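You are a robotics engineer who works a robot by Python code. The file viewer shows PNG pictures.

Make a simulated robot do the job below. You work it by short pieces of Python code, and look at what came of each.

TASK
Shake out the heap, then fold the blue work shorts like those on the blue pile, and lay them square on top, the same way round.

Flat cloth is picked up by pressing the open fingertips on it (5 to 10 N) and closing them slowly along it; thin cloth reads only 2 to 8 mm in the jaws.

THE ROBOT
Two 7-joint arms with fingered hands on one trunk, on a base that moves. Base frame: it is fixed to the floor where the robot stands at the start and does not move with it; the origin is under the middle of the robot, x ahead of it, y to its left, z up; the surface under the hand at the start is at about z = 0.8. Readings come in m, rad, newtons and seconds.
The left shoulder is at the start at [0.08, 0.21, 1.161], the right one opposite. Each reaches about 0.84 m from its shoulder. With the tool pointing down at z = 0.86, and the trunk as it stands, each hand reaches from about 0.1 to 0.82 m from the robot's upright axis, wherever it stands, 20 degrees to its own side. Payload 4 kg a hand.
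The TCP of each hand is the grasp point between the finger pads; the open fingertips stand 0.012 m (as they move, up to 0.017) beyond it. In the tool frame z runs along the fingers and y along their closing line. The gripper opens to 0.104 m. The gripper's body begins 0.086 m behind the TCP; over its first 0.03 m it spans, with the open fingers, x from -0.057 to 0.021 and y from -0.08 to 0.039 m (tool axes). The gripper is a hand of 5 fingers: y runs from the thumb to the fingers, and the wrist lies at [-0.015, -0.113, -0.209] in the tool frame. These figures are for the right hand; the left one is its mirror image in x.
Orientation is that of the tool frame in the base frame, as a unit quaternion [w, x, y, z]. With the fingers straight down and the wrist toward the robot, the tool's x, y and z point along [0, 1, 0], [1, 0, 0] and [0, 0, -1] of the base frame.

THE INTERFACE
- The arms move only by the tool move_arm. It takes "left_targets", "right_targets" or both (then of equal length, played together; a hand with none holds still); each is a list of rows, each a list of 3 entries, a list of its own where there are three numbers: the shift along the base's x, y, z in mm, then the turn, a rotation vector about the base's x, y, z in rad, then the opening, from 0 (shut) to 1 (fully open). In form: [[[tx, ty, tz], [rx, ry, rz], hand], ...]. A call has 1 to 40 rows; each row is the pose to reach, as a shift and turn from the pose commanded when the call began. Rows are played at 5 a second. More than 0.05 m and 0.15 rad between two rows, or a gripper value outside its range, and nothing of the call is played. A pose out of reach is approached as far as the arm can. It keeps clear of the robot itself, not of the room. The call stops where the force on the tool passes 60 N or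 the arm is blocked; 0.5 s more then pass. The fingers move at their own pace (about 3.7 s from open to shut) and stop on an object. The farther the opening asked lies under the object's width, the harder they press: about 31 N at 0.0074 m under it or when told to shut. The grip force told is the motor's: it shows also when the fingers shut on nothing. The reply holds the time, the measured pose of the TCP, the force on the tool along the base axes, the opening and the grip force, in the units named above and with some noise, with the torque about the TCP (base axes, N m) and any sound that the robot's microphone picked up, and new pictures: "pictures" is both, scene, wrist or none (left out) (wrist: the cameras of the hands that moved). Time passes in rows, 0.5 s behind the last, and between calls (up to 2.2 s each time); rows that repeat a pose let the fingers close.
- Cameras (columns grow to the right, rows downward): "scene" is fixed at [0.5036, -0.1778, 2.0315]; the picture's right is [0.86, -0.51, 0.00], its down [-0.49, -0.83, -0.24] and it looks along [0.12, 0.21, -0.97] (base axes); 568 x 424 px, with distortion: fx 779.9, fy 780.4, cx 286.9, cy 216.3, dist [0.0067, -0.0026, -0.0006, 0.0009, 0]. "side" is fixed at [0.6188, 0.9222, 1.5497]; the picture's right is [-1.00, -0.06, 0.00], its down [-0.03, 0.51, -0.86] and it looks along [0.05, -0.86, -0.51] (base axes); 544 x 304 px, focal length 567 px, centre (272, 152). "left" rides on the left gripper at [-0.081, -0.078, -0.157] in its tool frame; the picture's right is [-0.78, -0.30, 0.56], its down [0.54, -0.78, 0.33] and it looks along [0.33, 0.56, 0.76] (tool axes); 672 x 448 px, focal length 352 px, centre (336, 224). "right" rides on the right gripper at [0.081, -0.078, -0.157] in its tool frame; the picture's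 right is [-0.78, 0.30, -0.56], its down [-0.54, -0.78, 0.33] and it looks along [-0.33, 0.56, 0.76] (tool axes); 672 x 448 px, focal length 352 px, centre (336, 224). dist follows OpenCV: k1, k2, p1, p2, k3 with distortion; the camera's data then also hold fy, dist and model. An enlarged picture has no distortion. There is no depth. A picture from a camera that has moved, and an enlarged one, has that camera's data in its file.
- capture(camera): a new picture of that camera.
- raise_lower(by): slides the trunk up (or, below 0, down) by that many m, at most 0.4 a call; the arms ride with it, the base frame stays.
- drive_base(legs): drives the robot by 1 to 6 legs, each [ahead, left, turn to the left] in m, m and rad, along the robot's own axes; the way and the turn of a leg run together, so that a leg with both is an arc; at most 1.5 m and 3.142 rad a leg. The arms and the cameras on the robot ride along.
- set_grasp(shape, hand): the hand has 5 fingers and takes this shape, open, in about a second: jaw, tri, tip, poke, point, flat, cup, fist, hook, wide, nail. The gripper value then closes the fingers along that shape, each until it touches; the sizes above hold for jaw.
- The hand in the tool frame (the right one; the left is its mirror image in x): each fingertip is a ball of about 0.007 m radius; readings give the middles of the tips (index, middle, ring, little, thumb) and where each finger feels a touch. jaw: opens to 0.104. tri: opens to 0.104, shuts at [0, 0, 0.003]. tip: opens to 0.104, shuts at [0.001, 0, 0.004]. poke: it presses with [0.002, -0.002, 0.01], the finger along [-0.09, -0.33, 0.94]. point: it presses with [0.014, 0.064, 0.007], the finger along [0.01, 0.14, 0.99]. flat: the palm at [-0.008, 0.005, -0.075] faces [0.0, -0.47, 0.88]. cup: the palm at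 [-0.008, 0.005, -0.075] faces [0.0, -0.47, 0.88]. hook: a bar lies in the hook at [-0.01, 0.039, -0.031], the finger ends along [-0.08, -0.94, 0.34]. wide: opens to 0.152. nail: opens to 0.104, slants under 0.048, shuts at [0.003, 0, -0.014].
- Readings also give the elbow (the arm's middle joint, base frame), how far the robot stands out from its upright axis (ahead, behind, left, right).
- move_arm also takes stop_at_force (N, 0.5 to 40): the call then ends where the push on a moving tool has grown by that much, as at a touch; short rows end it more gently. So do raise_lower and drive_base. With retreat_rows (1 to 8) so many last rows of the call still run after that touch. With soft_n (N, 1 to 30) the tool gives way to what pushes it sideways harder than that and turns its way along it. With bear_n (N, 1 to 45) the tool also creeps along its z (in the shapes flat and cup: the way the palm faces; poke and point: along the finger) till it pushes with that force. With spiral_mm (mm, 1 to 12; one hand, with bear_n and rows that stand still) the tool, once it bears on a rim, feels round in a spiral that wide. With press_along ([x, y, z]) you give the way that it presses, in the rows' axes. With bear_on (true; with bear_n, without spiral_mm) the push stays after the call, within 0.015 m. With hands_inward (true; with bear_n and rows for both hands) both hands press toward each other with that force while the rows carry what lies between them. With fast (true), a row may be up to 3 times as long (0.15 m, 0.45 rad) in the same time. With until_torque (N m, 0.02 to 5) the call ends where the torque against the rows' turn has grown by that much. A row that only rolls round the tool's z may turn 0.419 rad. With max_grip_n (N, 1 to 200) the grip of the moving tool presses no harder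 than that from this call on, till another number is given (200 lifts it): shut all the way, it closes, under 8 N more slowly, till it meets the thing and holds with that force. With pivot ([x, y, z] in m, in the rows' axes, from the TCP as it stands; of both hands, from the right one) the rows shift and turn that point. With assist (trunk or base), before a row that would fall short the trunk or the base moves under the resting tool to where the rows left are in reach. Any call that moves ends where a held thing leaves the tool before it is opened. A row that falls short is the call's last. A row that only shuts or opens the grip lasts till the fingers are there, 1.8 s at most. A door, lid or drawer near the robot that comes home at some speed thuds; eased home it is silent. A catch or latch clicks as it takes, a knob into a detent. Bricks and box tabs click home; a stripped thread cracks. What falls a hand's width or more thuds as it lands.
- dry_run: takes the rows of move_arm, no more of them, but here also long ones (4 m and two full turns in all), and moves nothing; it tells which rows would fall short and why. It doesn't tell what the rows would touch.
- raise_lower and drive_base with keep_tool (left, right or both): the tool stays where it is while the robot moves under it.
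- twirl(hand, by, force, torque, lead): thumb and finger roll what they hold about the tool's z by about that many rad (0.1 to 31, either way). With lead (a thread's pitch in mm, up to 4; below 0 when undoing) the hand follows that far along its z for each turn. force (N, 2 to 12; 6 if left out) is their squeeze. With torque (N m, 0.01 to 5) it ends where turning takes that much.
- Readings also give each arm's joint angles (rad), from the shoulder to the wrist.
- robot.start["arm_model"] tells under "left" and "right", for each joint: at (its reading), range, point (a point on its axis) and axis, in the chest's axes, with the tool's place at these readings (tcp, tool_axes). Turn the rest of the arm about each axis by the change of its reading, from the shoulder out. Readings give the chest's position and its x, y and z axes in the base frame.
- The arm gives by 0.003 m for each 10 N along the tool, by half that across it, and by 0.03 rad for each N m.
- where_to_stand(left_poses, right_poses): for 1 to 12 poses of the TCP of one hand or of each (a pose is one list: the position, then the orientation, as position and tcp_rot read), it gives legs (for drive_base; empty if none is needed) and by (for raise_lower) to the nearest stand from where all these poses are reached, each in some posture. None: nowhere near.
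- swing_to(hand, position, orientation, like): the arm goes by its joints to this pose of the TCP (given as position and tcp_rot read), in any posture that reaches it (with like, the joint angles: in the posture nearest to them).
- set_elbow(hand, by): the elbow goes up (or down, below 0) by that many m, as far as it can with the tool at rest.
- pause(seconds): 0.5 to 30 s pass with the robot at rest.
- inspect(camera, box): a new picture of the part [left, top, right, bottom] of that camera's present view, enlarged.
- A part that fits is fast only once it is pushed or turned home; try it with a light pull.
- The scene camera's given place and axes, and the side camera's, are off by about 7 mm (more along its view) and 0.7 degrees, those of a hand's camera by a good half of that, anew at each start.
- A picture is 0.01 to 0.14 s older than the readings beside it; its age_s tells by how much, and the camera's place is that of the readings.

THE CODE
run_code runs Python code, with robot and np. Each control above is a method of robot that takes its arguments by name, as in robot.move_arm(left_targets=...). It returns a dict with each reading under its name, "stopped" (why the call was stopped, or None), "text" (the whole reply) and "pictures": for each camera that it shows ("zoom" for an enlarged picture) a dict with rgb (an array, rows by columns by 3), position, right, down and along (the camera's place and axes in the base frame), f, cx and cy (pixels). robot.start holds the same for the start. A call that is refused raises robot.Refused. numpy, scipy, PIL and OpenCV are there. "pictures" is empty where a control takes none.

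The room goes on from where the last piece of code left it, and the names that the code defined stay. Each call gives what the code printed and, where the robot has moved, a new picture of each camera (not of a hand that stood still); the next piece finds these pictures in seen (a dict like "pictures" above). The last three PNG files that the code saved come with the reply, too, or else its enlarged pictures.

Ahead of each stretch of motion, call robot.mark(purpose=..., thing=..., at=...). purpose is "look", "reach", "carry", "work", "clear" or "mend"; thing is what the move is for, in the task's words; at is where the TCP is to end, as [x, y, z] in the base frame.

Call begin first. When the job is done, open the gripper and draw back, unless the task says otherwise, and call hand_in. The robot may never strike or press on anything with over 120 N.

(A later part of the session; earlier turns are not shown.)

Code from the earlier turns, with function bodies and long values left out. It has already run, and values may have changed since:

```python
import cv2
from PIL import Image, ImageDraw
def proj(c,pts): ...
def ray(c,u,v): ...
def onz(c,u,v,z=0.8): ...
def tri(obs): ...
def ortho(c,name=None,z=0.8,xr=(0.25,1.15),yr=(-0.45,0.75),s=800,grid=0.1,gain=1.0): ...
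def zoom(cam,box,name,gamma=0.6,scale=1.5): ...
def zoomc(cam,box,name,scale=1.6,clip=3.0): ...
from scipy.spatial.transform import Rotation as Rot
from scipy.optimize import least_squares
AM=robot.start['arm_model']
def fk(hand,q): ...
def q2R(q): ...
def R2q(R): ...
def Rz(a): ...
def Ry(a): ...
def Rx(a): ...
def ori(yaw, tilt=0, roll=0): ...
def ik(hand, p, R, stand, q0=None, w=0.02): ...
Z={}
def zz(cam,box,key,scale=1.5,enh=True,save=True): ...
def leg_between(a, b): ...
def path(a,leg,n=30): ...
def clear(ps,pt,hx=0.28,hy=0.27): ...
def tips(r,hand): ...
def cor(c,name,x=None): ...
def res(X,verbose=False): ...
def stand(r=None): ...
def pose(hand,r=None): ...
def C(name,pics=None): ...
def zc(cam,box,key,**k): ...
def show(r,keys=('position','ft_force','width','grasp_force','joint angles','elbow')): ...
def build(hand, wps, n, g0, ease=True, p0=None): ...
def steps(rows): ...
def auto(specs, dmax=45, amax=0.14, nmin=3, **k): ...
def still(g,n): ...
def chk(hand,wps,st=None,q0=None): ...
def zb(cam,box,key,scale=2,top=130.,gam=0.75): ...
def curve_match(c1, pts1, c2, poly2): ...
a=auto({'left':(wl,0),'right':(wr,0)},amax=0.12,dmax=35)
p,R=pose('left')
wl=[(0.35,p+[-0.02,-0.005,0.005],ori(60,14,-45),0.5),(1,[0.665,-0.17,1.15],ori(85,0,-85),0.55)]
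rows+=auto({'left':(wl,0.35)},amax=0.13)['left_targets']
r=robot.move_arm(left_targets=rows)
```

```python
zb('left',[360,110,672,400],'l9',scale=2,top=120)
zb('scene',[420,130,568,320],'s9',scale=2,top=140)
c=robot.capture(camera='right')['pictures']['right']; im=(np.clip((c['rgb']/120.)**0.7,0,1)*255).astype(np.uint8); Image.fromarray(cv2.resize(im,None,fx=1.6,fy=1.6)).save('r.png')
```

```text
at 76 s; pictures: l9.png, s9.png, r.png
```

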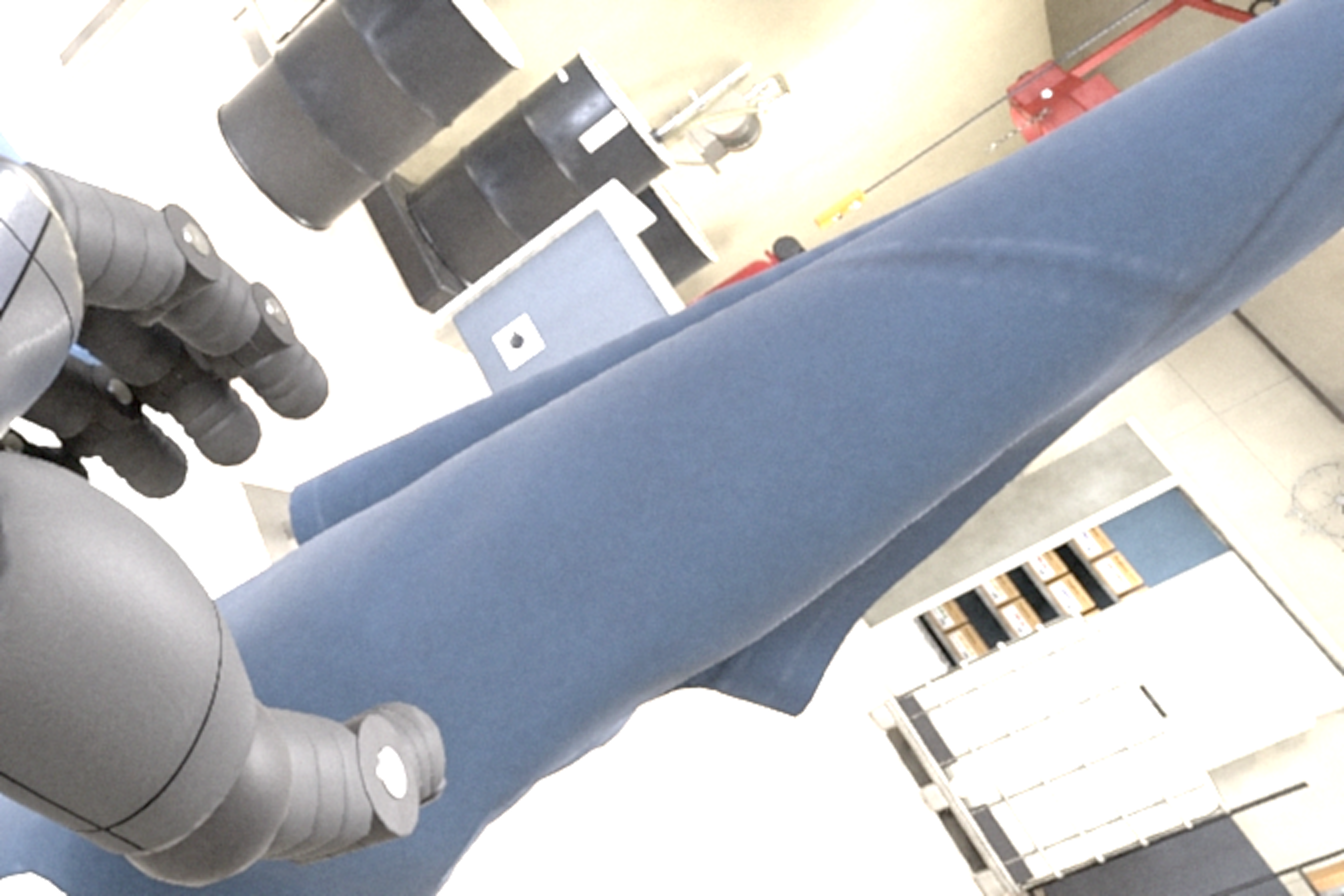

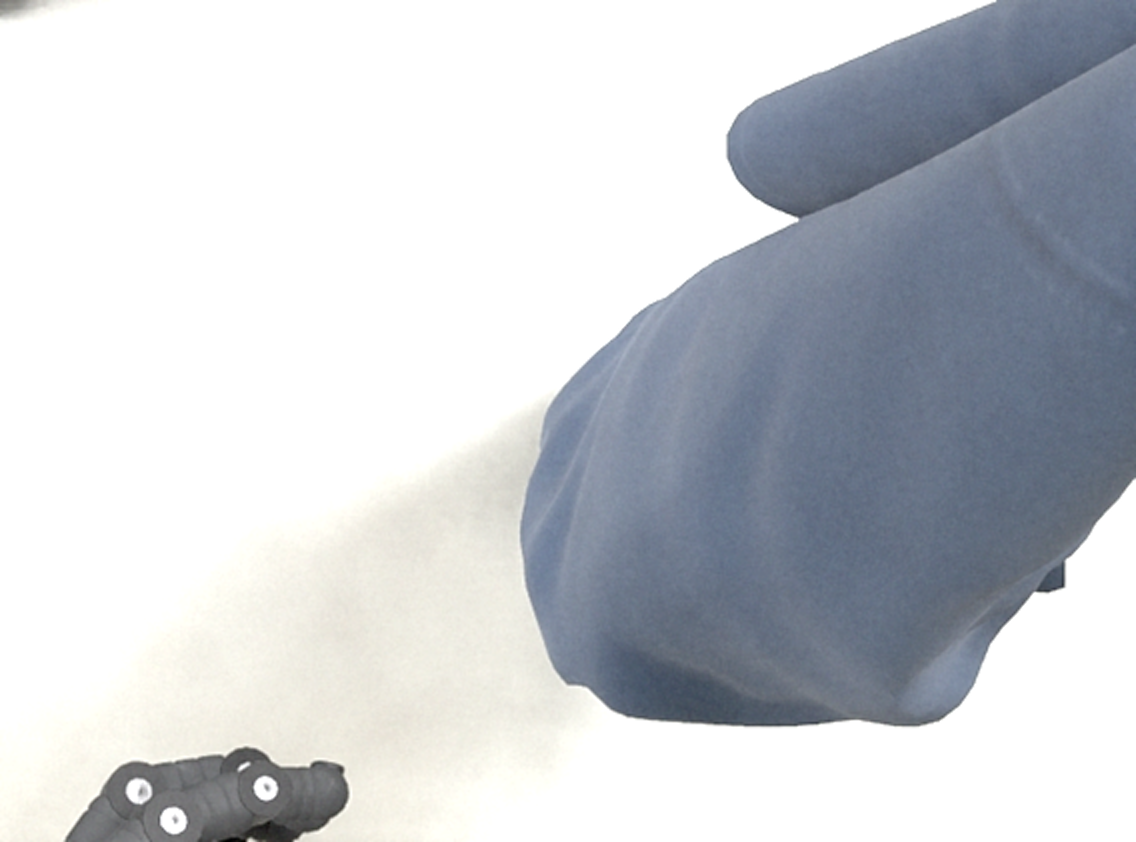

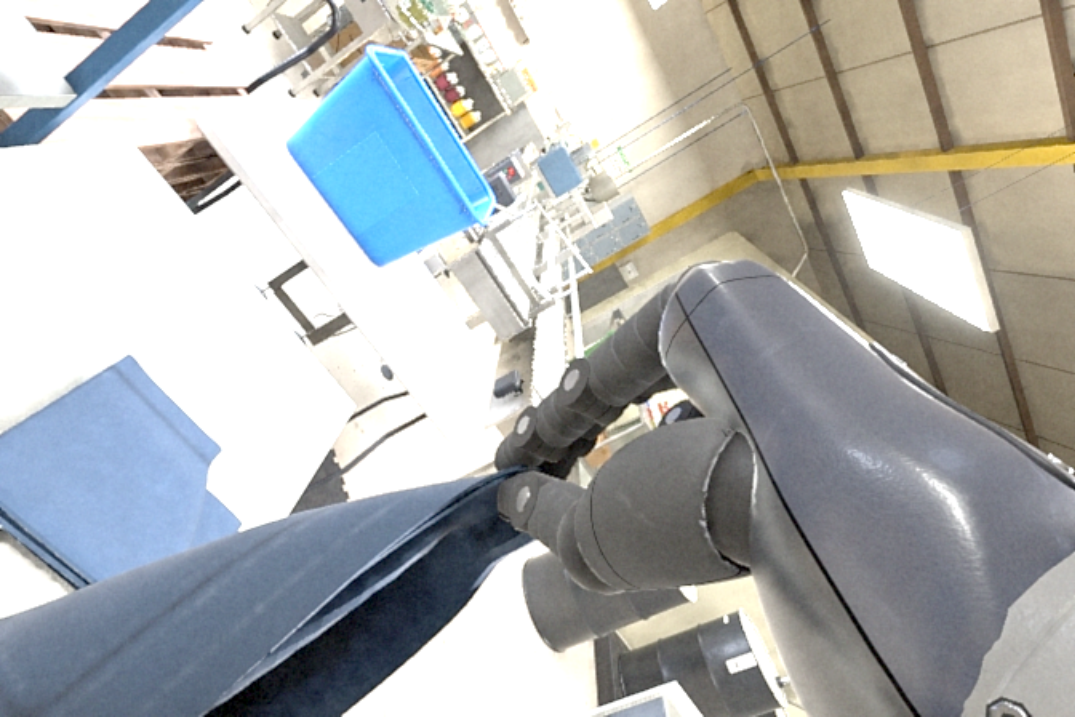

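```python
l9,s9=Z['l9'],Z['s9']
print(tri([(l9,799,713),(s9,1063,587)]))
o,d=ray(l9,799,713)
sd=C('side')
for x in np.arange(0.82,0.99,0.02):
    p=o+d*(x-o[0])/d[0]; print(p,proj(s9,p),proj(sd,p))
for uv in [(690,685),(865,618),(1030,465),(600,740),(480,830)]:
    o,d=ray(l9,*uv); print(uv,[ (o+d*(x-o[0])/d[0]) for x in (0.84,0.88,0.92)])
```

```text
(array([ 0.865, -0.201,  1.164]), [0.012981700358688019, 0.012981700358688045])
[ 0.82  -0.217  1.175] [1002.176  764.16 ] [211.44   28.531]
[ 0.84  -0.216  1.171] [1058.642  722.28 ] [201.919  30.677]
[ 0.86  -0.214  1.166] [1114.158  681.105] [192.437  32.814]
[ 0.88  -0.213  1.161] [1168.747  640.617] [182.992  34.943]
[ 0.9   -0.212  1.157] [1222.432  600.8  ] [173.584  37.063]
[ 0.92  -0.211  1.152] [1275.235  561.636] [164.213  39.176]
[ 0.94  -0.209  1.148] [1327.179  523.11 ] [154.879  41.279]
[ 0.96  -0.208  1.143] [1378.283  485.207] [145.581  43.375]
[ 0.98  -0.207  1.138] [1428.569  447.911] [136.32   45.462]
(690, 685) [array([ 0.84 , -0.197,  1.147]), array([ 0.88 , -0.192,  1.135]), array([ 0.92 , -0.187,  1.123])]
(865, 618) [array([ 0.84 , -0.202,  1.199]), array([ 0.88 , -0.197,  1.193]), array([ 0.92 , -0.193,  1.188])]
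(1030, 465) [array([ 0.84 , -0.187,  1.255]), array([ 0.88 , -0.181,  1.255]), array([ 0.92 , -0.175,  1.256])]
(600, 740) [array([ 0.84 , -0.199,  1.115]), array([ 0.88 , -0.194,  1.099]), array([ 0.92 , -0.19 ,  1.083])]
(480, 830) [array([ 0.84 , -0.206,  1.064]), array([ 0.88 , -0.203,  1.042]), array([ 0.92 , -0.199,  1.02 ])]
at 76 s; pictures: none, as the robot has not moved
```

```python
p,R=pose('right')
for Rr_ in (Rz(-60)@R, Rz(-60)@ori(95,45,-20), Rz(-60)@ori(95,55,-10),Rz(-70)@ori(95,50,0)):
  for pr_ in ([0.93,-0.03,1.47],[0.98,-0.03,1.47]):
    chk('right',[(1,pr_,Rr_,0)])
    a=auto({'right':([(1,pr_,Rr_,0)],0)},amax=0.11); print('   ',robot.dry_run(**a)['text'].split('\n')[0])
chk('left',[(1,[0.80,-0.19,1.17],ori(135,0,-88),0),(1,[0.89,-0.08,1.17],ori(145,0,-90),0)])
```

```text
right [ 0.93 -0.03  1.47] q [-0.412  2.084 -2.059  0.414  0.934 -1.977  1.028] err 0.000 0.001 elbow [ 0.966 -0.315  1.517] wrist [ 0.747 -0.122  1.592]
    right hand would fall short: row 5, 6, 7, 8, 9, 10, 11, 12 (row 5: the arm would meet the robot's body; short by 0.01 m and 0.105 rad; another posture of the arm reaches the last pose; with assist the robot looks for a place from which the rows are in reach)
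right [ 0.98 -0.03  1.47] q [-0.21   2.134 -1.959  0.623  0.941 -1.977  1.067] err 0.005 0.005 elbow [ 1.019 -0.309  1.529] wrist [ 0.796 -0.117  1.592]
    right hand would fall short: row 5, 6, 7, 8, 9, 10, 11, 12 (row 5: the arm would meet the robot's body; short by 0.01 m and 0.087 rad; another posture of the arm reaches the last pose; with assist the robot looks for a place from which the rows are in reach)
right [ 0.93 -0.03  1.47] q [-0.311  2.119 -2.089  0.766  0.842 -1.977  1.183] err 0.000 0.000 elbow [ 0.993 -0.313  1.527] wrist [ 0.738 -0.153  1.539]
    right hand would fall short: row 6, 7, 8, 9, 10, 11, 12 (row 6: the arm would meet the robot's body; short by 0.012 m and 0.122 rad; another posture of the arm reaches the last pose; with assist the robot looks for a place from which the rows are in reach)
right [ 0.98 -0.03  1.47] q [-0.108  2.134 -1.934  0.939  0.771 -1.977  1.19 ] err 0.005 0.007 elbow [ 1.045 -0.306  1.528] wrist [ 0.788 -0.149  1.539]
    right hand would fall short: row 6, 7, 8, 9, 10, 11, 12 (row 6: the arm would meet the robot's body; short by 0.01 m and 0.087 rad; another posture of the arm reaches the last pose; with assist the robot looks for a place from which the rows are in reach)
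right [ 0.93 -0.03  1.47] q [-0.267  2.134 -2.145  0.949  0.772 -1.977  1.445] err 0.004 0.004 elbow [ 1.004 -0.313  1.531] wrist [ 0.741 -0.17   1.499]
    right hand would fall short: row 7, 8, 9, 10, 11, 12 (row 7: the arm would meet the robot's body; short by 0.012 m and 0.14 rad; another posture of the arm reaches the last pose; with assist the robot looks for a place from which the rows are in reach)
right [ 0.98 -0.03  1.47] q [-0.045  2.134 -1.957  1.124  0.663 -1.977  1.437] err 0.008 0.018 elbow [ 1.06  -0.307  1.529] wrist [ 0.794 -0.168  1.5  ]
    right hand would fall short: row 7, 8, 9, 10, 11, 12 (row 7: the arm would meet the robot's body; short by 0.009 m and 0.087 rad; another posture of the arm reaches the last pose; with assist the robot looks for a place from which the rows are in reach)
right [ 0.93 -0.03  1.47] q [-0.464  2.134 -2.515  0.669  1.113 -1.977  1.596] err 0.002 0.004 elbow [ 0.954 -0.333  1.536] wrist [ 0.724 -0.14   1.517]
    right hand would fall short: row 6, 7, 8, 9, 10, 11, 12, 13, 14, 15 (row 6: the arm would meet the robot's body; short by 0.005 m and 0.07 rad; another posture of the arm reaches the last pose; with assist the robot looks for a place from which the rows are in reach)
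right [ 0.98 -0.03  1.47] q [-0.293  2.134 -2.326  0.757  0.967 -1.977  1.586] err 0.016 0.027 elbow [ 0.996 -0.317  1.534] wrist [ 0.768 -0.121  1.516]
    right hand would fall short: row 7, 8, 9, 10, 11, 12, 13, 14, 15 (row 7: the arm would meet the robot's body; short by 0.013 m and 0.14 rad; another posture of the arm reaches the last pose; with assist the robot looks for a place from which the rows are in reach)
left [ 0.8  -0.19  1.17] q [ 0.947 -0.861 -0.841  2.108  1.13  -0.396 -0.21 ] err 0.000 0.000 elbow [ 0.817 -0.706  1.175] wrist [ 0.732 -0.418  1.162]
left [ 0.89 -0.08  1.17] q [ 1.377 -0.723 -1.561  1.592  0.91   0.204 -0.064] err 0.000 0.000 elbow [ 0.825 -0.614  1.136] wrist [ 0.863 -0.316  1.155]
at 79 s; pictures: scene, side
```

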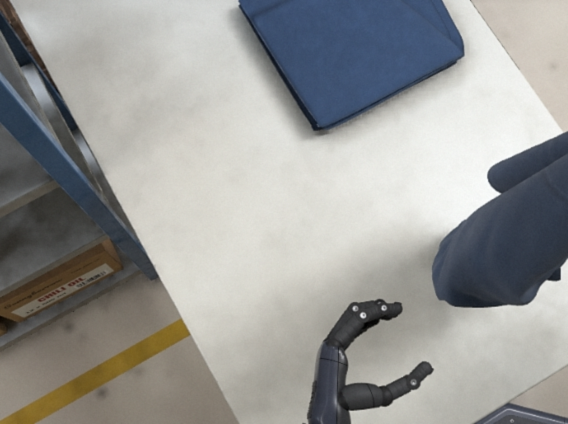

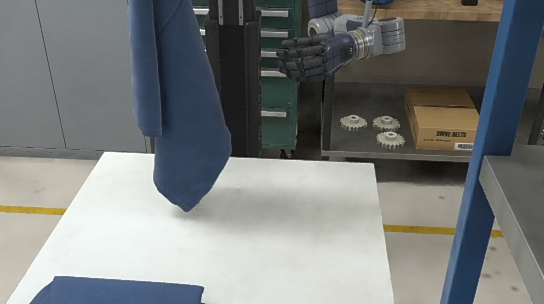

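```python
for pr_,Rr_ in (([0.76,0.03,1.48],ori(75,48,-15)),([0.77,0.02,1.48],ori(68,48,-15)),([0.79,0.01,1.48],ori(60,48,-15))):
    wr=[(0.5,[0.85,-0.03,1.48],ori(90,42,-18),0),(1,pr_,Rr_,0)]
    wl=[(0.5,[0.66,-0.19,1.15],ori(122,0,-86),0.55),(1,[0.715,-0.18,1.16],ori(160,0,-88),0.55)]
    chk('right',wr);chk('left',wl)
    a=auto({'right':(wr,0),'left':(wl,0.55)},amax=0.12); print('   ',len(a['left_targets']),robot.dry_run(**a)['text'].split('\n')[:2])
```

```text
right [ 0.85 -0.03  1.48] q [ 0.16   1.877 -1.172  1.462  0.49  -1.57   0.832] err 0.000 0.000 elbow [ 1.117 -0.275  1.445] wrist [ 0.84  -0.254  1.56 ]
right [0.76 0.03 1.48] q [-0.346  1.866 -1.411  0.806  0.221 -1.514  0.985] err 0.000 0.000 elbow [ 0.974 -0.279  1.446] wrist [ 0.7   -0.194  1.538]
left [ 0.66 -0.19  1.15] q [ 1.125 -0.35  -0.454  2.038  1.276 -1.103  0.155] err 0.000 0.000 elbow [ 0.738 -0.616  1.085] wrist [ 0.542 -0.397  1.15 ]
left [ 0.715 -0.18   1.16 ] q [ 0.817 -0.756 -0.875  2.049  0.912  0.23   0.09 ] err 0.000 0.000 elbow [ 0.781 -0.715  1.151] wrist [ 0.75  -0.416  1.152]
    14 ["left hand would fall short: row 14 (row 14: the arm would meet the robot's body; short by 0.01 m and 0.087 rad; another posture of the arm reaches the last pose; with assist the robot looks for a place from which the rows are in reach)", 'left fingertips at the last pose, as now bent (base frame): [[0.684, -0.164, 1.166], [0.684, -0.165, 1.149], [0.681, -0.168, 1.132], [0.675, -0.18, 1.118], [0.75, -0.19, 1.16]]']
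right [ 0.85 -0.03  1.48] q [ 0.16   1.877 -1.172  1.462  0.49  -1.57   0.832] err 0.000 0.000 elbow [ 1.117 -0.275  1.445] wrist [ 0.84  -0.254  1.56 ]
right [0.77 0.02 1.48] q [-0.412  1.873 -1.446  0.726  0.194 -1.61   1.003] err 0.000 0.000 elbow [ 0.956 -0.286  1.449] wrist [ 0.683 -0.195  1.538]
left [ 0.66 -0.19  1.15] q [ 1.125 -0.35  -0.454  2.038  1.276 -1.103  0.155] err 0.000 0.000 elbow [ 0.738 -0.616  1.085] wrist [ 0.542 -0.397  1.15 ]
left [ 0.715 -0.18   1.16 ] q [ 0.817 -0.756 -0.875  2.049  0.912  0.23   0.09 ] err 0.000 0.000 elbow [ 0.781 -0.715  1.151] wrist [ 0.75  -0.416  1.152]
    14 ["left hand would fall short: row 14 (row 14: the arm would meet the robot's body; short by 0.01 m and 0.087 rad; another posture of the arm reaches the last pose; with assist the robot looks for a place from which the rows are in reach)", 'left fingertips at the last pose, as now bent (base frame): [[0.684, -0.164, 1.166], [0.684, -0.165, 1.149], [0.681, -0.168, 1.132], [0.675, -0.18, 1.118], [0.75, -0.19, 1.16]]']
right [ 0.85 -0.03  1.48] q [ 0.16   1.877 -1.172  1.462  0.49  -1.57   0.832] err 0.000 0.000 elbow [ 1.117 -0.275  1.445] wrist [ 0.84  -0.254  1.56 ]
right [0.79 0.01 1.48] q [-0.457  1.879 -1.478  0.652  0.168 -1.711  1.017] err 0.000 0.000 elbow [ 0.944 -0.291  1.451] wrist [ 0.674 -0.191  1.538]
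left [ 0.66 -0.19  1.15] q [ 1.125 -0.35  -0.454  2.038  1.276 -1.103  0.155] err 0.000 0.000 elbow [ 0.738 -0.616  1.085] wrist [ 0.542 -0.397  1.15 ]
left [ 0.715 -0.18   1.16 ] q [ 0.817 -0.756 -0.875  2.049  0.912  0.23   0.09 ] err 0.000 0.000 elbow [ 0.781 -0.715  1.151] wrist [ 0.75  -0.416  1.152]
    14 ["left hand would fall short: row 14 (row 14: the arm would meet the robot's body; short by 0.01 m and 0.087 rad; another posture of the arm reaches the last pose; with assist the robot looks for a place from which the rows are in reach)", 'left fingertips at the last pose, as now bent (base frame): [[0.684, -0.164, 1.166], [0.684, -0.165, 1.149], [0.681, -0.168, 1.132], [0.675, -0.18, 1.118], [0.75, -0.19, 1.16]]']
at 82 s; pictures: scene, side
```

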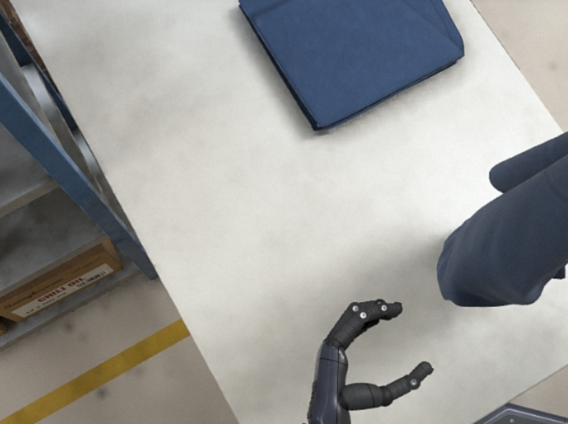

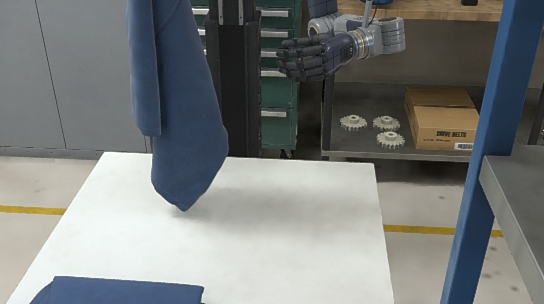

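```python
wr=[(0.5,[0.86,-0.04,1.48],ori(84,42,-18),0),(1,[0.805,0.01,1.48],ori(55,48,-15),0)]
wl=[(0.5,[0.66,-0.185,1.155],ori(115,0,-84),0.55),(1,[0.69,-0.18,1.17],ori(146,0,-82),0.55)]
a=auto({'right':(wr,0),'left':(wl,0.55)},amax=0.10); t=robot.dry_run(**a)['text']; print(len(a['left_targets']),t)
if t.startswith('every'):
    robot.mark(purpose='reach',thing='second waist corner of the blue work shorts',at=[0.76,-0.06,1.17])
    r=robot.move_arm(**a); show(r)
```

```text
14 every row is in reach
left fingertips at the last pose, as now bent (base frame): [[0.664, -0.156, 1.176], [0.663, -0.159, 1.159], [0.659, -0.162, 1.142], [0.649, -0.174, 1.129], [0.722, -0.198, 1.17]]
right fingertips at the last pose, as now bent (base frame): [[0.804, 0.019, 1.478], [0.814, 0.011, 1.482], [0.827, -0.005, 1.486], [0.833, -0.019, 1.5], [0.805, 0.007, 1.473]]
t 88.7 stopped None chest [0.8447, -0.6333, 1.3613]
left position=[0.6893, -0.1802, 1.1698] ft_force=[-0.6, 4.7, -2.8] width=0.0559 grasp_force=0.0 joint angles=[1.297, -0.942, -0.771, 2.244, 0.887, -0.665, -0.079] elbow=[0.873, -0.638, 1.197]
right position=[0.8064, 0.0101, 1.4797] ft_force=[-5.2, 0.4, -3.0] width=0.0 grasp_force=31.2 joint angles=[-0.473, 1.894, -1.524, 0.606, 0.182, -1.759, 1.033] elbow=[0.942, -0.294, 1.456]
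  | left joints allow a turn about the tool's z of: [0.0, -1.047]
  | right joints allow a turn about the tool's z of: [0.0, -0.524]
at 89 s; pictures: scene, right, left, side
```

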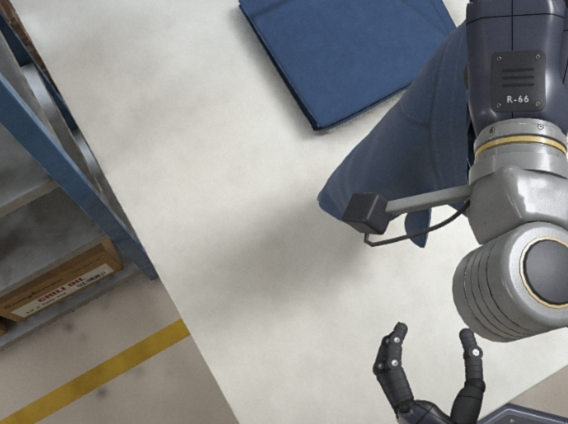

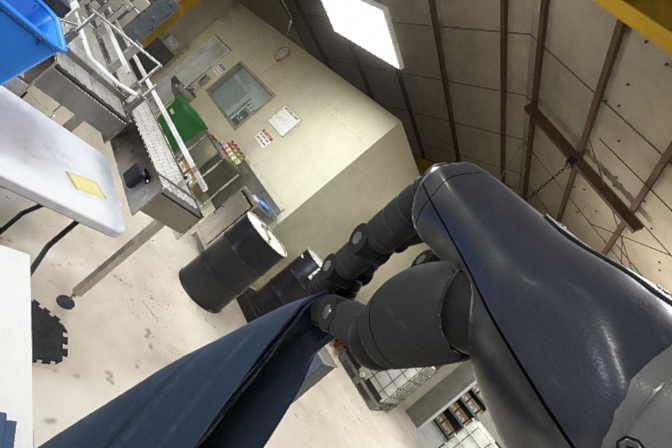

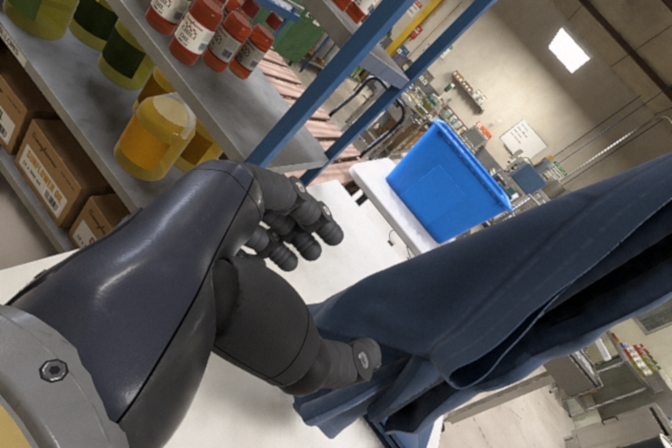

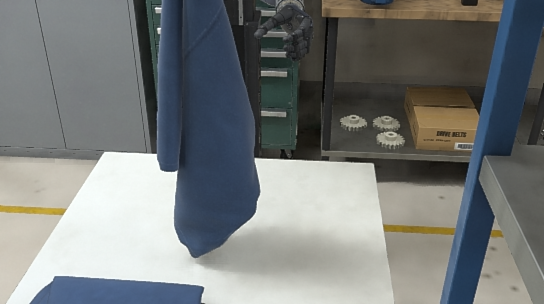

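```python
zb('left',[370,230,672,448],'l10',scale=2,top=100)
zb('scene',[370,170,480,260],'s10',scale=2,top=150)
```

```text
at 92 s; pictures: l10.png, s10.png
```

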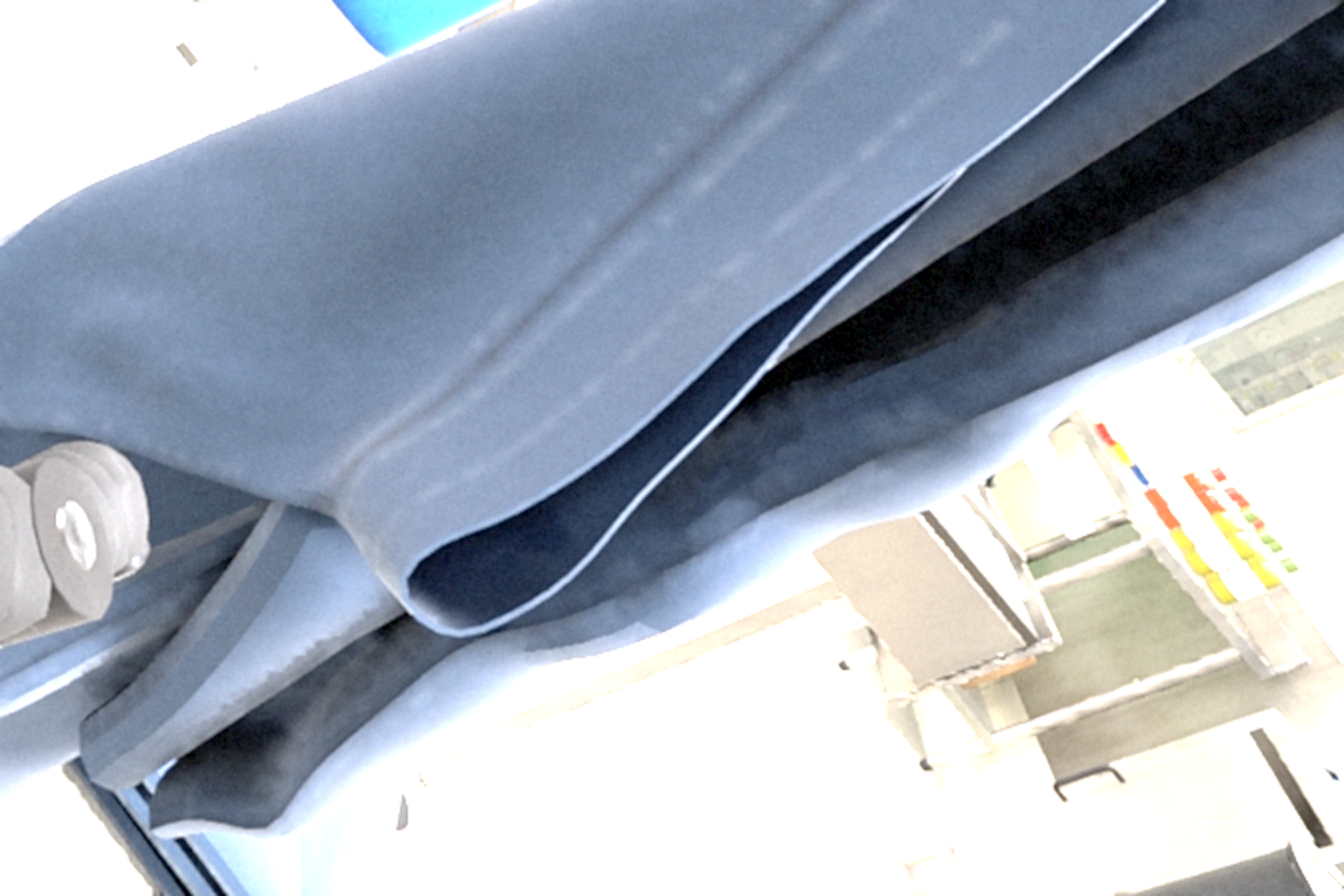

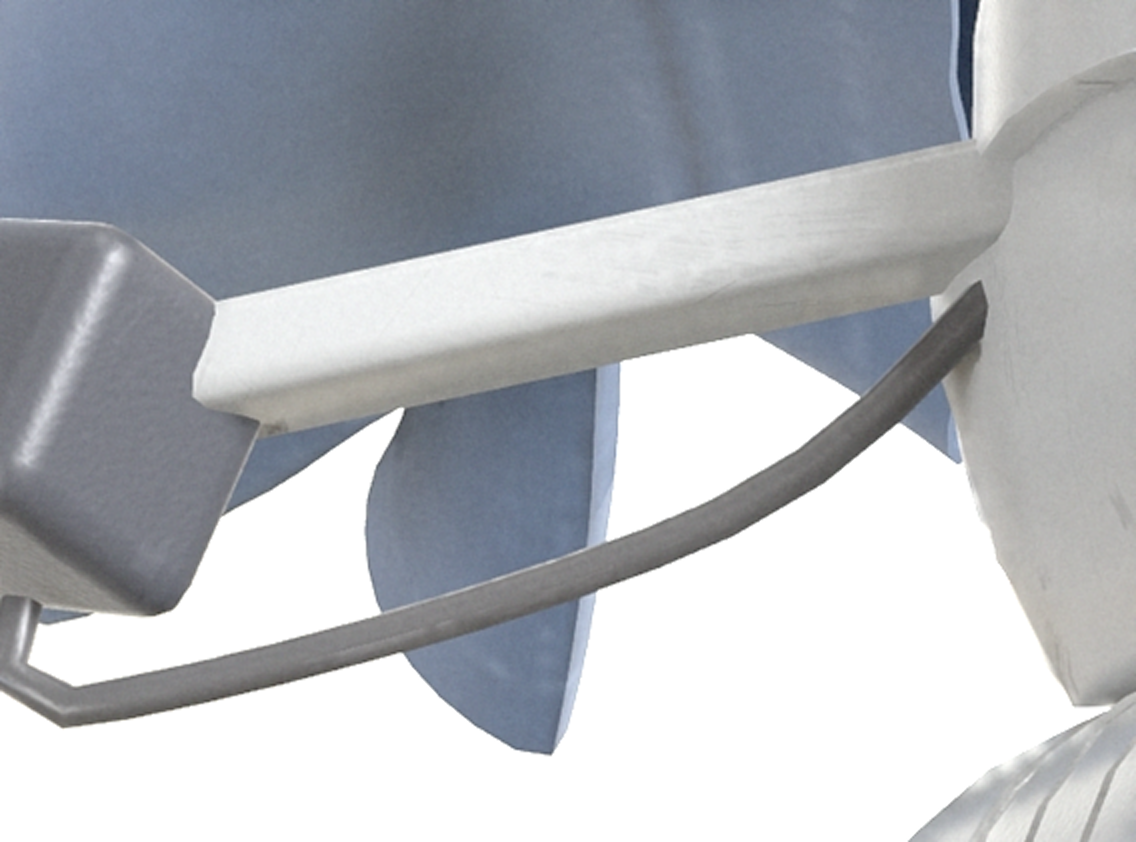

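```python
l10,s10=Z['l10'],Z['s10']
print('A',tri([(l10,412,605),(s10,957,461)]),tri([(l10,430,625),(s10,957,461)]))
print('seam',tri([(l10,335,510),(s10,750,333)]))
curve_match(s10,[(750,333),(850,392)],l10,[(410,605),(335,510),(150,455),(0,425)])
print('outer edge'); curve_match(s10,[(952,440),(932,310),(965,135),(952,70),(953,5)],l10,[(408,590),(430,552),(520,510),(620,445),(740,335),(960,170),(1165,0)])
print('wb seam'); curve_match(s10,[(705,175),(675,100),(650,30)],l10,[(335,500),(370,440),(500,345),(620,228),(740,115),(860,0)])
print('hem corner',tri([(l10,100,785),(s10,552,752)]))
print(r['left_position'], tips(r,'left'))
```

```text
A (array([ 0.805, -0.088,  1.14 ]), [5.729501403989956e-05, 5.729501403977176e-05]) (array([ 0.807, -0.089,  1.141]), [0.0023617800521067702, 0.0023617800521068513])
seam (array([ 0.796, -0.059,  1.124]), [0.0012591346342847884, 0.001259134634284826])
(750, 333) [ 0.797 -0.059  1.124] 0.0
(850, 392) [ 0.801 -0.073  1.132] 0.0001
outer edge
(952, 440) [ 0.798 -0.088  1.164] 0.0
(932, 310) [ 0.805 -0.073  1.163] 0.0
(965, 135) [ 0.793 -0.067  1.241] 0.0
(952, 70) [ 0.796 -0.06   1.242] 0.0
(953, 5) [ 0.795 -0.056  1.254] 0.0
wb seam
(705, 175) [ 0.769 -0.054  1.229] 0.0
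(675, 100) [ 0.775 -0.043  1.216] 0.0
(650, 30) [ 0.779 -0.033  1.21 ] 0.0
hem corner (array([ 0.785, -0.092,  1.055]), [0.022229351866500772, 0.022229351866500657])
[0.6893, -0.1802, 1.1698] [[ 0.662 -0.156  1.175]
 [ 0.662 -0.159  1.158]
 [ 0.658 -0.162  1.142]
 [ 0.648 -0.174  1.129]
 [ 0.721 -0.199  1.169]]
at 92 s; pictures: none, as the robot has not moved
```

```python
Ra=ori(172,0,-70); pA=np.array([0.802,-0.058,1.151])
wl=[(0.35,[0.755,-0.15,1.178],ori(158,0,-76),0.58),(0.62,pA-0.06*Rz(8)@Ra[:,2],ori(170,0,-71),0.6),(1,pA,Ra,0.6)]
chk('left',wl)
a=auto({'left':(wl,0.55)},amax=0.09,dmax=20); t=robot.dry_run(**a)['text']; print(len(a['left_targets']),t)
if t.startswith('every'):
    robot.mark(purpose='reach',thing='second waist corner of the blue work shorts',at=list(map(float,pA)))
    r=robot.move_arm(**a); show(r)
    zb('left',[220,170,520,420],'l11',scale=1.8,top=110)
    zb('scene',[370,150,520,290],'s11',scale=1.8,top=150)
```

```text
left [ 0.755 -0.15   1.178] q [ 1.23  -1.122 -1.135  2.072 -0.52  -0.077  0.969] err 0.001 0.006 elbow [ 0.886 -0.665  1.239] wrist [ 0.781 -0.384  1.213]
left [ 0.802 -0.114  1.172] q [ 1.354 -0.783 -1.716  1.732 -1.779 -0.844  2.366] err 0.000 0.001 elbow [ 0.834 -0.621  1.147] wrist [ 0.878 -0.334  1.226]
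left [ 0.802 -0.058  1.151] q [ 1.608 -0.827 -1.805  1.51  -1.843 -0.806  2.444] err 0.000 0.000 elbow [ 0.852 -0.567  1.155] wrist [ 0.886 -0.274  1.209]
17 left hand would fall short: row 4, 5, 6, 7, 8, 9, 10, 11, 12, 13, 14, 15, 16, 17 (row 4: the arm would meet the robot's body; short by 0.006 m and 0.017 rad; another posture of the arm reaches the last pose; with assist the robot looks for a place from which the rows are in reach)
left fingertips at the last pose, as now bent (base frame): [[0.769, -0.047, 1.156], [0.768, -0.053, 1.14], [0.766, -0.061, 1.125], [0.762, -0.078, 1.115], [0.839, -0.06, 1.15]]
at 93 s; pictures: scene, side
```

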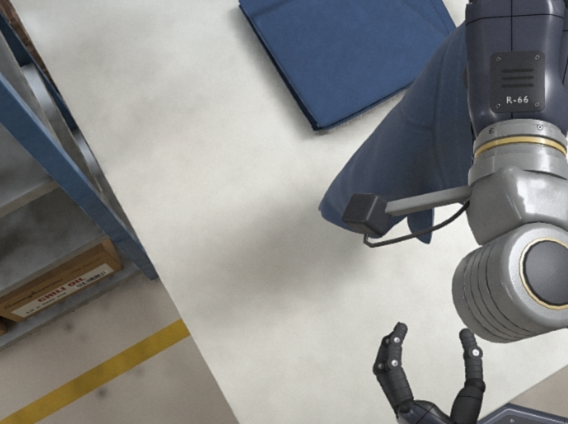

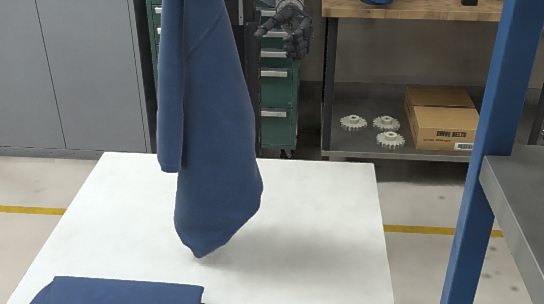

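```python
def ik_elbow(hand,p,R,st,etarget,q0):
    Cm=Rz(st[2]); c=np.array([st[0],st[1],st[3]]); pl=Cm.T@(np.array(p)-c); Rl=Cm.T@R; el=Cm.T@(np.array(etarget)-c)
    rg=np.array(AM[hand]['range']); q0=np.clip(q0,rg[:,0]+0.031,rg[:,1]-0.031)
    def f(q):
        t,Rq,pts=fk(hand,q); return np.r_[(t-pl)*30,Rot.from_matrix(Rq@Rl.T).as_rotvec()*6,(pts[3]-el)*0.5,0.002*(q-q0)]
    s=least_squares(f,q0,bounds=(rg[:,0]+0.03,rg[:,1]-0.03)); t,Rq,pts=fk(hand,s.x)
    return s.x,np.linalg.norm(t-pl),np.linalg.norm(Rot.from_matrix(Rq@Rl.T).as_rotvec()),pts@Cm.T+c
st=stand()
for nm,(pp,RR) in {'now':pose('left'),'pre':(pA-0.075*Rz(5)@Ra[:,2],ori(166,0,-72)),'fin':(pA,Ra)}.items():
    q=np.array(r['left_joint angles']); print(nm,pp)
    for et in ([0.85,-0.62,1.18],[0.75,-0.58,1.08],[0.65,-0.55,1.05],[0.55,-0.5,1.08],[0.45,-0.42,1.18],[0.42,-0.38,1.3]):
        q,e,er,pts=ik_elbow('left',pp,RR,st,et,q); print('  ',q,'%.3f %.3f'%(e,er),pts[3])
```

```text
now [ 0.689 -0.18   1.17 ]
   [ 1.265 -0.907 -0.777  2.235  0.862 -0.629 -0.028] 0.000 0.000 [ 0.863 -0.643  1.188]
   [ 0.806 -0.626 -0.649  2.235  0.425 -0.361  0.692] 0.000 0.000 [ 0.762 -0.695  1.127]
   [-0.061 -0.436 -0.116  2.235 -0.588 -0.409  2.006] 0.000 0.000 [ 0.623 -0.701  1.098]
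   [-1.219 -0.608  0.63   2.235 -0.917 -0.825  2.735] 0.000 0.000 [ 0.465 -0.632  1.124]
   [-1.592 -0.812  0.76   2.236 -0.901 -1.075  2.972] 0.000 0.001 [ 0.406 -0.567  1.165]
   [-1.594 -0.814  0.761  2.236 -0.9   -1.077  2.972] 0.000 0.001 [ 0.405 -0.566  1.166]
pre [ 0.798 -0.128  1.177]
   [ 1.248 -0.894 -1.527  1.837  1.316  0.635 -0.812] 0.000 0.000 [ 0.85  -0.649  1.174]
   [ 1.428 -0.411 -2.062  1.837  1.725  1.128 -0.845] 0.000 0.000 [ 0.741 -0.59   1.083]
   [ 1.784 -0.275 -2.536  1.837  1.848  1.303 -0.804] 0.000 0.000 [ 0.7   -0.554  1.068]
   [ 1.784 -0.275 -2.536  1.837  1.848  1.303 -0.804] 0.000 0.000 [ 0.7   -0.554  1.068]
   [ 1.784 -0.274 -2.536  1.837  1.848  1.303 -0.804] 0.000 0.000 [ 0.7   -0.554  1.068]
   [ 1.784 -0.274 -2.536  1.837  1.848  1.303 -0.804] 0.000 0.000 [ 0.7   -0.554  1.068]
fin [ 0.802 -0.058  1.151]
   [ 1.588 -0.904 -1.709  1.51   1.19   0.731 -0.661] 0.000 0.000 [ 0.868 -0.572  1.174]
   [ 1.837 -0.551 -2.319  1.51   1.654  1.115 -0.733] 0.000 0.000 [ 0.778 -0.532  1.099]
   [ 1.837 -0.551 -2.319  1.51   1.655  1.115 -0.732] 0.000 0.000 [ 0.778 -0.532  1.099]
   [ 1.837 -0.551 -2.319  1.511  1.655  1.115 -0.732] 0.000 0.000 [ 0.778 -0.532  1.099]
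   [ 1.837 -0.55  -2.319  1.511  1.655  1.115 -0.732] 0.000 0.000 [ 0.778 -0.532  1.099]
   [ 1.837 -0.551 -2.319  1.51   1.655  1.115 -0.732] 0.000 0.000 [ 0.778 -0.532  1.099]
at 93 s; pictures: none, as the robot has not moved
```

```python
def toolpath(hand,qa,qb,n=7):
    st=stand()
    for s_ in np.linspace(0,1,n):
        t,Rq,pp=fk(hand,qa+(qb-qa)*s_); print('     ',Rz(st[2])@t+[st[0],st[1],st[3]],Rz(st[2])@Rq[:,2],'elbow',Rz(st[2])@pp[3]+[st[0],st[1],st[3]])
for nm,(pp,RR) in {'pre':(np.array([0.775,-0.15,1.185]),ori(160,0,-68)),'fin':(pA,ori(166,0,-68))}.items():
    print(nm,pp)
    for q0 in (np.array([0,0.8,-0.5,1.8,0.5,-1.2,0.5]),np.array([-0.3,0.6,0,1.8,-0.8,-1.2,2.0]),np.array([-0.3,0.6,0,1.8,2,1.2,-1.0])):
      for et in ([0.65,-0.5,1.05],[0.55,-0.45,1.1],[0.48,-0.35,1.22]):
        q,e,er,pts=ik_elbow('left',pp,RR,st,et,q0); print('  ',q,'%.3f %.3f'%(e,er),pts[3])
```

```text
pre [ 0.775 -0.15   1.185]
   [-0.189  0.163 -0.646  2.045 -1.005 -1.477  2.225] 0.000 0.000 [ 0.628 -0.522  1.063]
   [ 0.39   0.481 -1.424  2.045 -0.775 -1.754  2.448] 0.000 0.000 [ 0.563 -0.438  1.094]
   [ 0.403  0.871 -1.676  2.045 -0.435 -1.977  2.782] 0.000 0.000 [ 0.524 -0.353  1.17 ]
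   [-0.193  0.162 -0.643  2.045 -1.006 -1.476  2.225] 0.000 0.000 [ 0.628 -0.522  1.063]
   [ 0.39   0.481 -1.424  2.045 -0.776 -1.754  2.448] 0.000 0.000 [ 0.563 -0.438  1.094]
   [ 0.403  0.871 -1.676  2.045 -0.435 -1.977  2.782] 0.000 0.000 [ 0.524 -0.353  1.17 ]
   [-0.191  0.162 -0.644  2.045  2.136  1.475 -0.917] 0.000 0.000 [ 0.628 -0.522  1.063]
   [ 0.391  0.481 -1.424  2.045  2.366  1.753 -0.693] 0.000 0.000 [ 0.563 -0.438  1.094]
   [ 0.404  0.872 -1.677  2.045  2.708  1.977 -0.358] 0.000 0.000 [ 0.524 -0.353  1.171]
fin [ 0.802 -0.058  1.151]
   [-0.529  0.391 -0.215  1.599 -1.046 -1.372  2.389] 0.000 0.000 [ 0.678 -0.471  1.077]
   [ 0.019  0.575 -1.008  1.599 -0.757 -1.615  2.58 ] 0.000 0.000 [ 0.613 -0.403  1.104]
   [ 0.191  1.002 -1.574  1.599 -0.254 -1.833  2.972] 0.000 0.000 [ 0.565 -0.313  1.201]
   [-0.53   0.391 -0.214  1.599 -1.046 -1.372  2.389] 0.000 0.000 [ 0.679 -0.471  1.077]
   [ 0.019  0.574 -1.008  1.599 -0.757 -1.615  2.58 ] 0.000 0.000 [ 0.613 -0.403  1.104]
   [ 0.191  1.002 -1.574  1.599 -0.254 -1.833  2.972] 0.000 0.000 [ 0.565 -0.313  1.201]
   [-0.53   0.391 -0.214  1.599  2.096  1.371 -0.753] 0.000 0.000 [ 0.678 -0.471  1.077]
   [ 0.02   0.574 -1.008  1.599  2.384  1.614 -0.561] 0.000 0.000 [ 0.613 -0.403  1.104]
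   [ 0.19   0.958 -1.53   1.599  2.832  1.82  -0.214] 0.000 0.000 [ 0.567 -0.32   1.189]
at 93 s; pictures: none, as the robot has not moved
```

```python
qa=np.array(r['left_joint angles'])
pp,RR=np.array([0.765,-0.17,1.19]),ori(160,0,-68)
qb,e,er,pts=ik_elbow('left',pp,RR,st,[0.64,-0.52,1.05],np.array([-0.189,0.163,-0.646,2.045,-1.005,-1.477,2.225])); print(qb,e,er)
toolpath('left',qa,qb,9)
```

```text
[-0.081  0.106 -0.772  2.124 -1.035 -1.494  2.204] 9.288142092949792e-06 5.450548822798896e-05
      [ 0.689 -0.182  1.172] [ 0.556  0.818 -0.146] elbow [ 0.872 -0.637  1.197]
      [ 0.747 -0.195  1.137] [ 0.727  0.636 -0.258] elbow [ 0.833 -0.667  1.165]
      [ 0.783 -0.216  1.098] [ 0.798  0.461 -0.388] elbow [ 0.789 -0.683  1.137]
      [ 0.795 -0.232  1.064] [ 0.784  0.339 -0.52 ] elbow [ 0.743 -0.686  1.113]
      [ 0.79  -0.236  1.043] [ 0.71   0.299 -0.638] elbow [ 0.7   -0.675  1.093]
      [ 0.776 -0.225  1.042] [ 0.602  0.354 -0.715] elbow [ 0.663 -0.652  1.078]
      [ 0.763 -0.203  1.067] [ 0.488  0.496 -0.718] elbow [ 0.636 -0.619  1.067]
      [ 0.759 -0.181  1.118] [ 0.39   0.689 -0.61 ] elbow [ 0.622 -0.579  1.062]
      [ 0.765 -0.17   1.19 ] [ 0.317  0.871 -0.375] elbow [ 0.621 -0.538  1.062]
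at 93 s; pictures: none, as the robot has not moved
```

```python
r=robot.set_elbow(hand='left',by=-0.11); show(r)
Ra=ori(168,0,-69)
wl=[(0.35,[0.75,-0.15,1.18],ori(155,0,-76),0.58),(0.62,pA-0.06*Rz(10)@Ra[:,2],ori(166,0,-70),0.6),(1,pA,Ra,0.6)]
a=auto({'left':(wl,0.55)},amax=0.09,dmax=20); t=robot.dry_run(**a)['text']; print(len(a['left_targets']),t)
```

```text
t 93.0 stopped None chest [0.8447, -0.6333, 1.3613]
left position=[0.6893, -0.1803, 1.1699] ft_force=[-0.6, 4.7, -2.8] width=0.0559 grasp_force=0.0 joint angles=[1.297, -0.942, -0.771, 2.244, 0.887, -0.665, -0.079] elbow=[0.873, -0.638, 1.197]
right position=[0.8055, 0.0099, 1.4803] ft_force=[-4.9, 0.1, -2.8] width=0.0 grasp_force=31.8 joint angles=[-0.476, 1.894, -1.524, 0.602, 0.182, -1.758, 1.031] elbow=[0.941, -0.294, 1.456]
  | left hand out of reach, approached as far as the arm can: row 1
17 left hand would fall short: row 5, 6, 7, 8, 9, 10, 11, 12, 13, 14, 15, 16 (row 5: the arm would meet the robot's body; short by 0.008 m and 0.017 rad; another posture of the arm reaches the last pose; with assist the robot looks for a place from which the rows are in reach)
left fingertips at the last pose, as now bent (base frame): [[0.77, -0.045, 1.156], [0.769, -0.051, 1.14], [0.766, -0.059, 1.125], [0.76, -0.076, 1.115], [0.839, -0.062, 1.15]]
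at 93 s; pictures: scene, side
```

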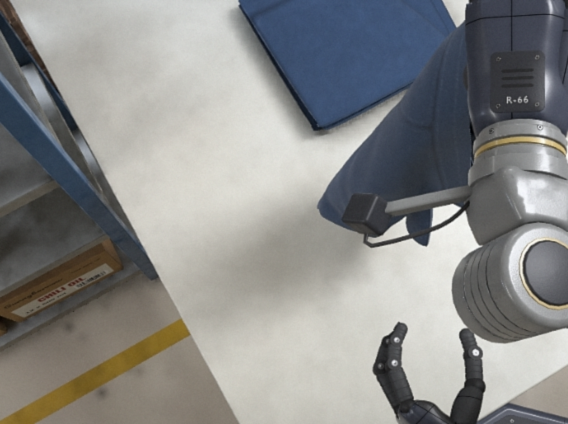

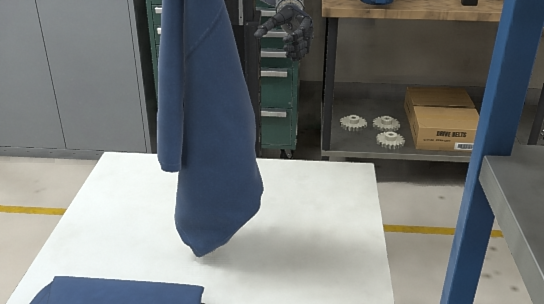

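```python
def dr(specs,**k):
    a=auto(specs,**k); t=robot.dry_run(**a)['text'].split('\n'); print(len(list(a.values())[0]),[x for x in t if 'fingertips' not in x]); return a
for yaw,roll in ((160,-85),(160,-75),(165,-88),(155,-80)):
    Ra=ori(yaw,0,roll); print(yaw,roll)
    wl=[(0.3,[0.735,-0.135,1.165],ori(148,0,-84),0.58),(0.62,pA-0.055*Rz(12)@Ra[:,2],Ra,0.6),(1,pA,Ra,0.6)]
    dr({'left':(wl,0.55)},amax=0.09,dmax=20)
    wl2=[(w[0]*0.3,)+w[1:] for w in wl]+[(0.6,[0.68,-0.06,1.27],ori(125,15,-50),0.6),(1,[0.64,-0.08,1.40],ori(90,25,0),0.6)]
    dr({'left':(wl2,0.55)},amax=0.14,dmax=45,ease=False)
```

```text
160 -85
16 ['every row is in reach']
23 ['left hand would fall short: row 12, 13, 14, 15, 16, 17, 18, 19, 20, 21, 22, 23 (row 12: joint 1 at its end (1 is at the shoulder); short by 0.004 m and 0.017 rad; the last pose is in reach with the trunk moved by 0.05 m; with assist the robot looks for a place from which the rows are in reach)']
160 -75
17 ['every row is in reach']
22 ['left hand would fall short: row 8, 12, 13, 14, 15, 16, 17, 18, 19, 20, 21, 22 (row 8: joint 2 at its end (1 is at the shoulder); short by 0.004 m and 0.017 rad; the last pose is in reach with the trunk moved by 0.05 m; with assist the robot looks for a place from which the rows are in reach)']
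165 -88
19 ['every row is in reach']
29 ['left hand would fall short: row 16, 17, 18, 19, 20, 21, 22, 23, 24, 25, 26, 27, 28, 29 (row 16: joint 1, 2 at its end (1 is at the shoulder); short by 0.019 m and 0.087 rad; the last pose is in reach with the trunk moved by 0.05 m; with assist the robot looks for a place from which the rows are in reach)']
155 -80
14 ['every row is in reach']
22 ['left hand would fall short: row 12, 13, 14, 15, 16, 17, 18, 19, 20, 21, 22 (row 12: joint 1, 2 at its end (1 is at the shoulder); short by 0.023 m and 0.087 rad; the last pose is in reach with the trunk moved by 0.05 m; with assist the robot looks for a place from which the rows are in reach)']
at 96 s; pictures: scene, side
```

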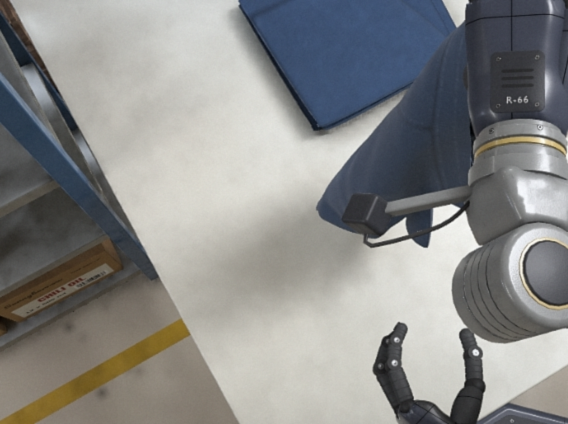

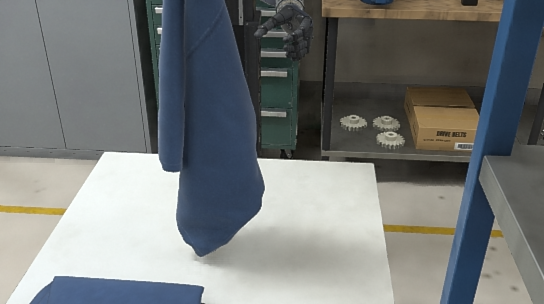

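```python
Ra=ori(162,0,-80)
wl=[(0.3,[0.735,-0.135,1.165],ori(148,0,-84),0.58),(0.62,pA-0.055*Rz(12)@Ra[:,2],Ra,0.6),(1,pA,Ra,0.6)]
for mid in ([(0.42,[0.72,-0.10,1.15],ori(130,0,-78),0),(0.6,[0.655,-0.13,1.16],ori(98,5,-65),0),(0.8,[0.65,-0.12,1.25],ori(90,15,-35),0)],
            [(0.42,[0.74,-0.12,1.14],ori(125,0,-80),0),(0.6,[0.68,-0.16,1.15],ori(90,0,-75),0),(0.8,[0.66,-0.14,1.24],ori(88,12,-40),0)],
            [(0.42,[0.70,-0.06,1.15],ori(135,0,-80),0),(0.6,[0.64,-0.08,1.16],ori(105,0,-70),0),(0.8,[0.64,-0.1,1.25],ori(92,12,-40),0)]):
    wl2=[(w[0]*0.25,)+w[1:] for w in wl]+mid+[(1,[0.67,-0.10,1.38],ori(90,28,0),0.0)]
    dr({'left':(wl2,0.55)},amax=0.12,dmax=40,ease=False)
```

```text
37 ["left hand would fall short: row 5, 6 (row 5: the arm would meet the robot's body; short by 0.024 m and 0.122 rad; another posture of the arm reaches the last pose; with assist the robot looks for a place from which the rows are in reach)"]
Traceback (most recent call last):
  File "code48", line 8, in <module>
    dr({'left':(wl2,0.55)},amax=0.12,dmax=40,ease=False)
    ~~^^^^^^^^^^^^^^^^^^^^^^^^^^^^^^^^^^^^^^^^^^^^^^^^^^
  File "code47", line 3, in dr
    a=auto(specs,**k); t=robot.dry_run(**a)['text'].split('\n'); print(len(list(a.values())[0]),[x for x in t if 'fingertips' not in x]); return a
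  File "code17", line 39, in auto
    raise ValueError('too long %s'%[steps(v) for v in out.values()])
ValueError: too long [(np.float64(24.55841799475648), np.float64(0.12612515833137083))]
at 96 s; pictures: scene, side
```

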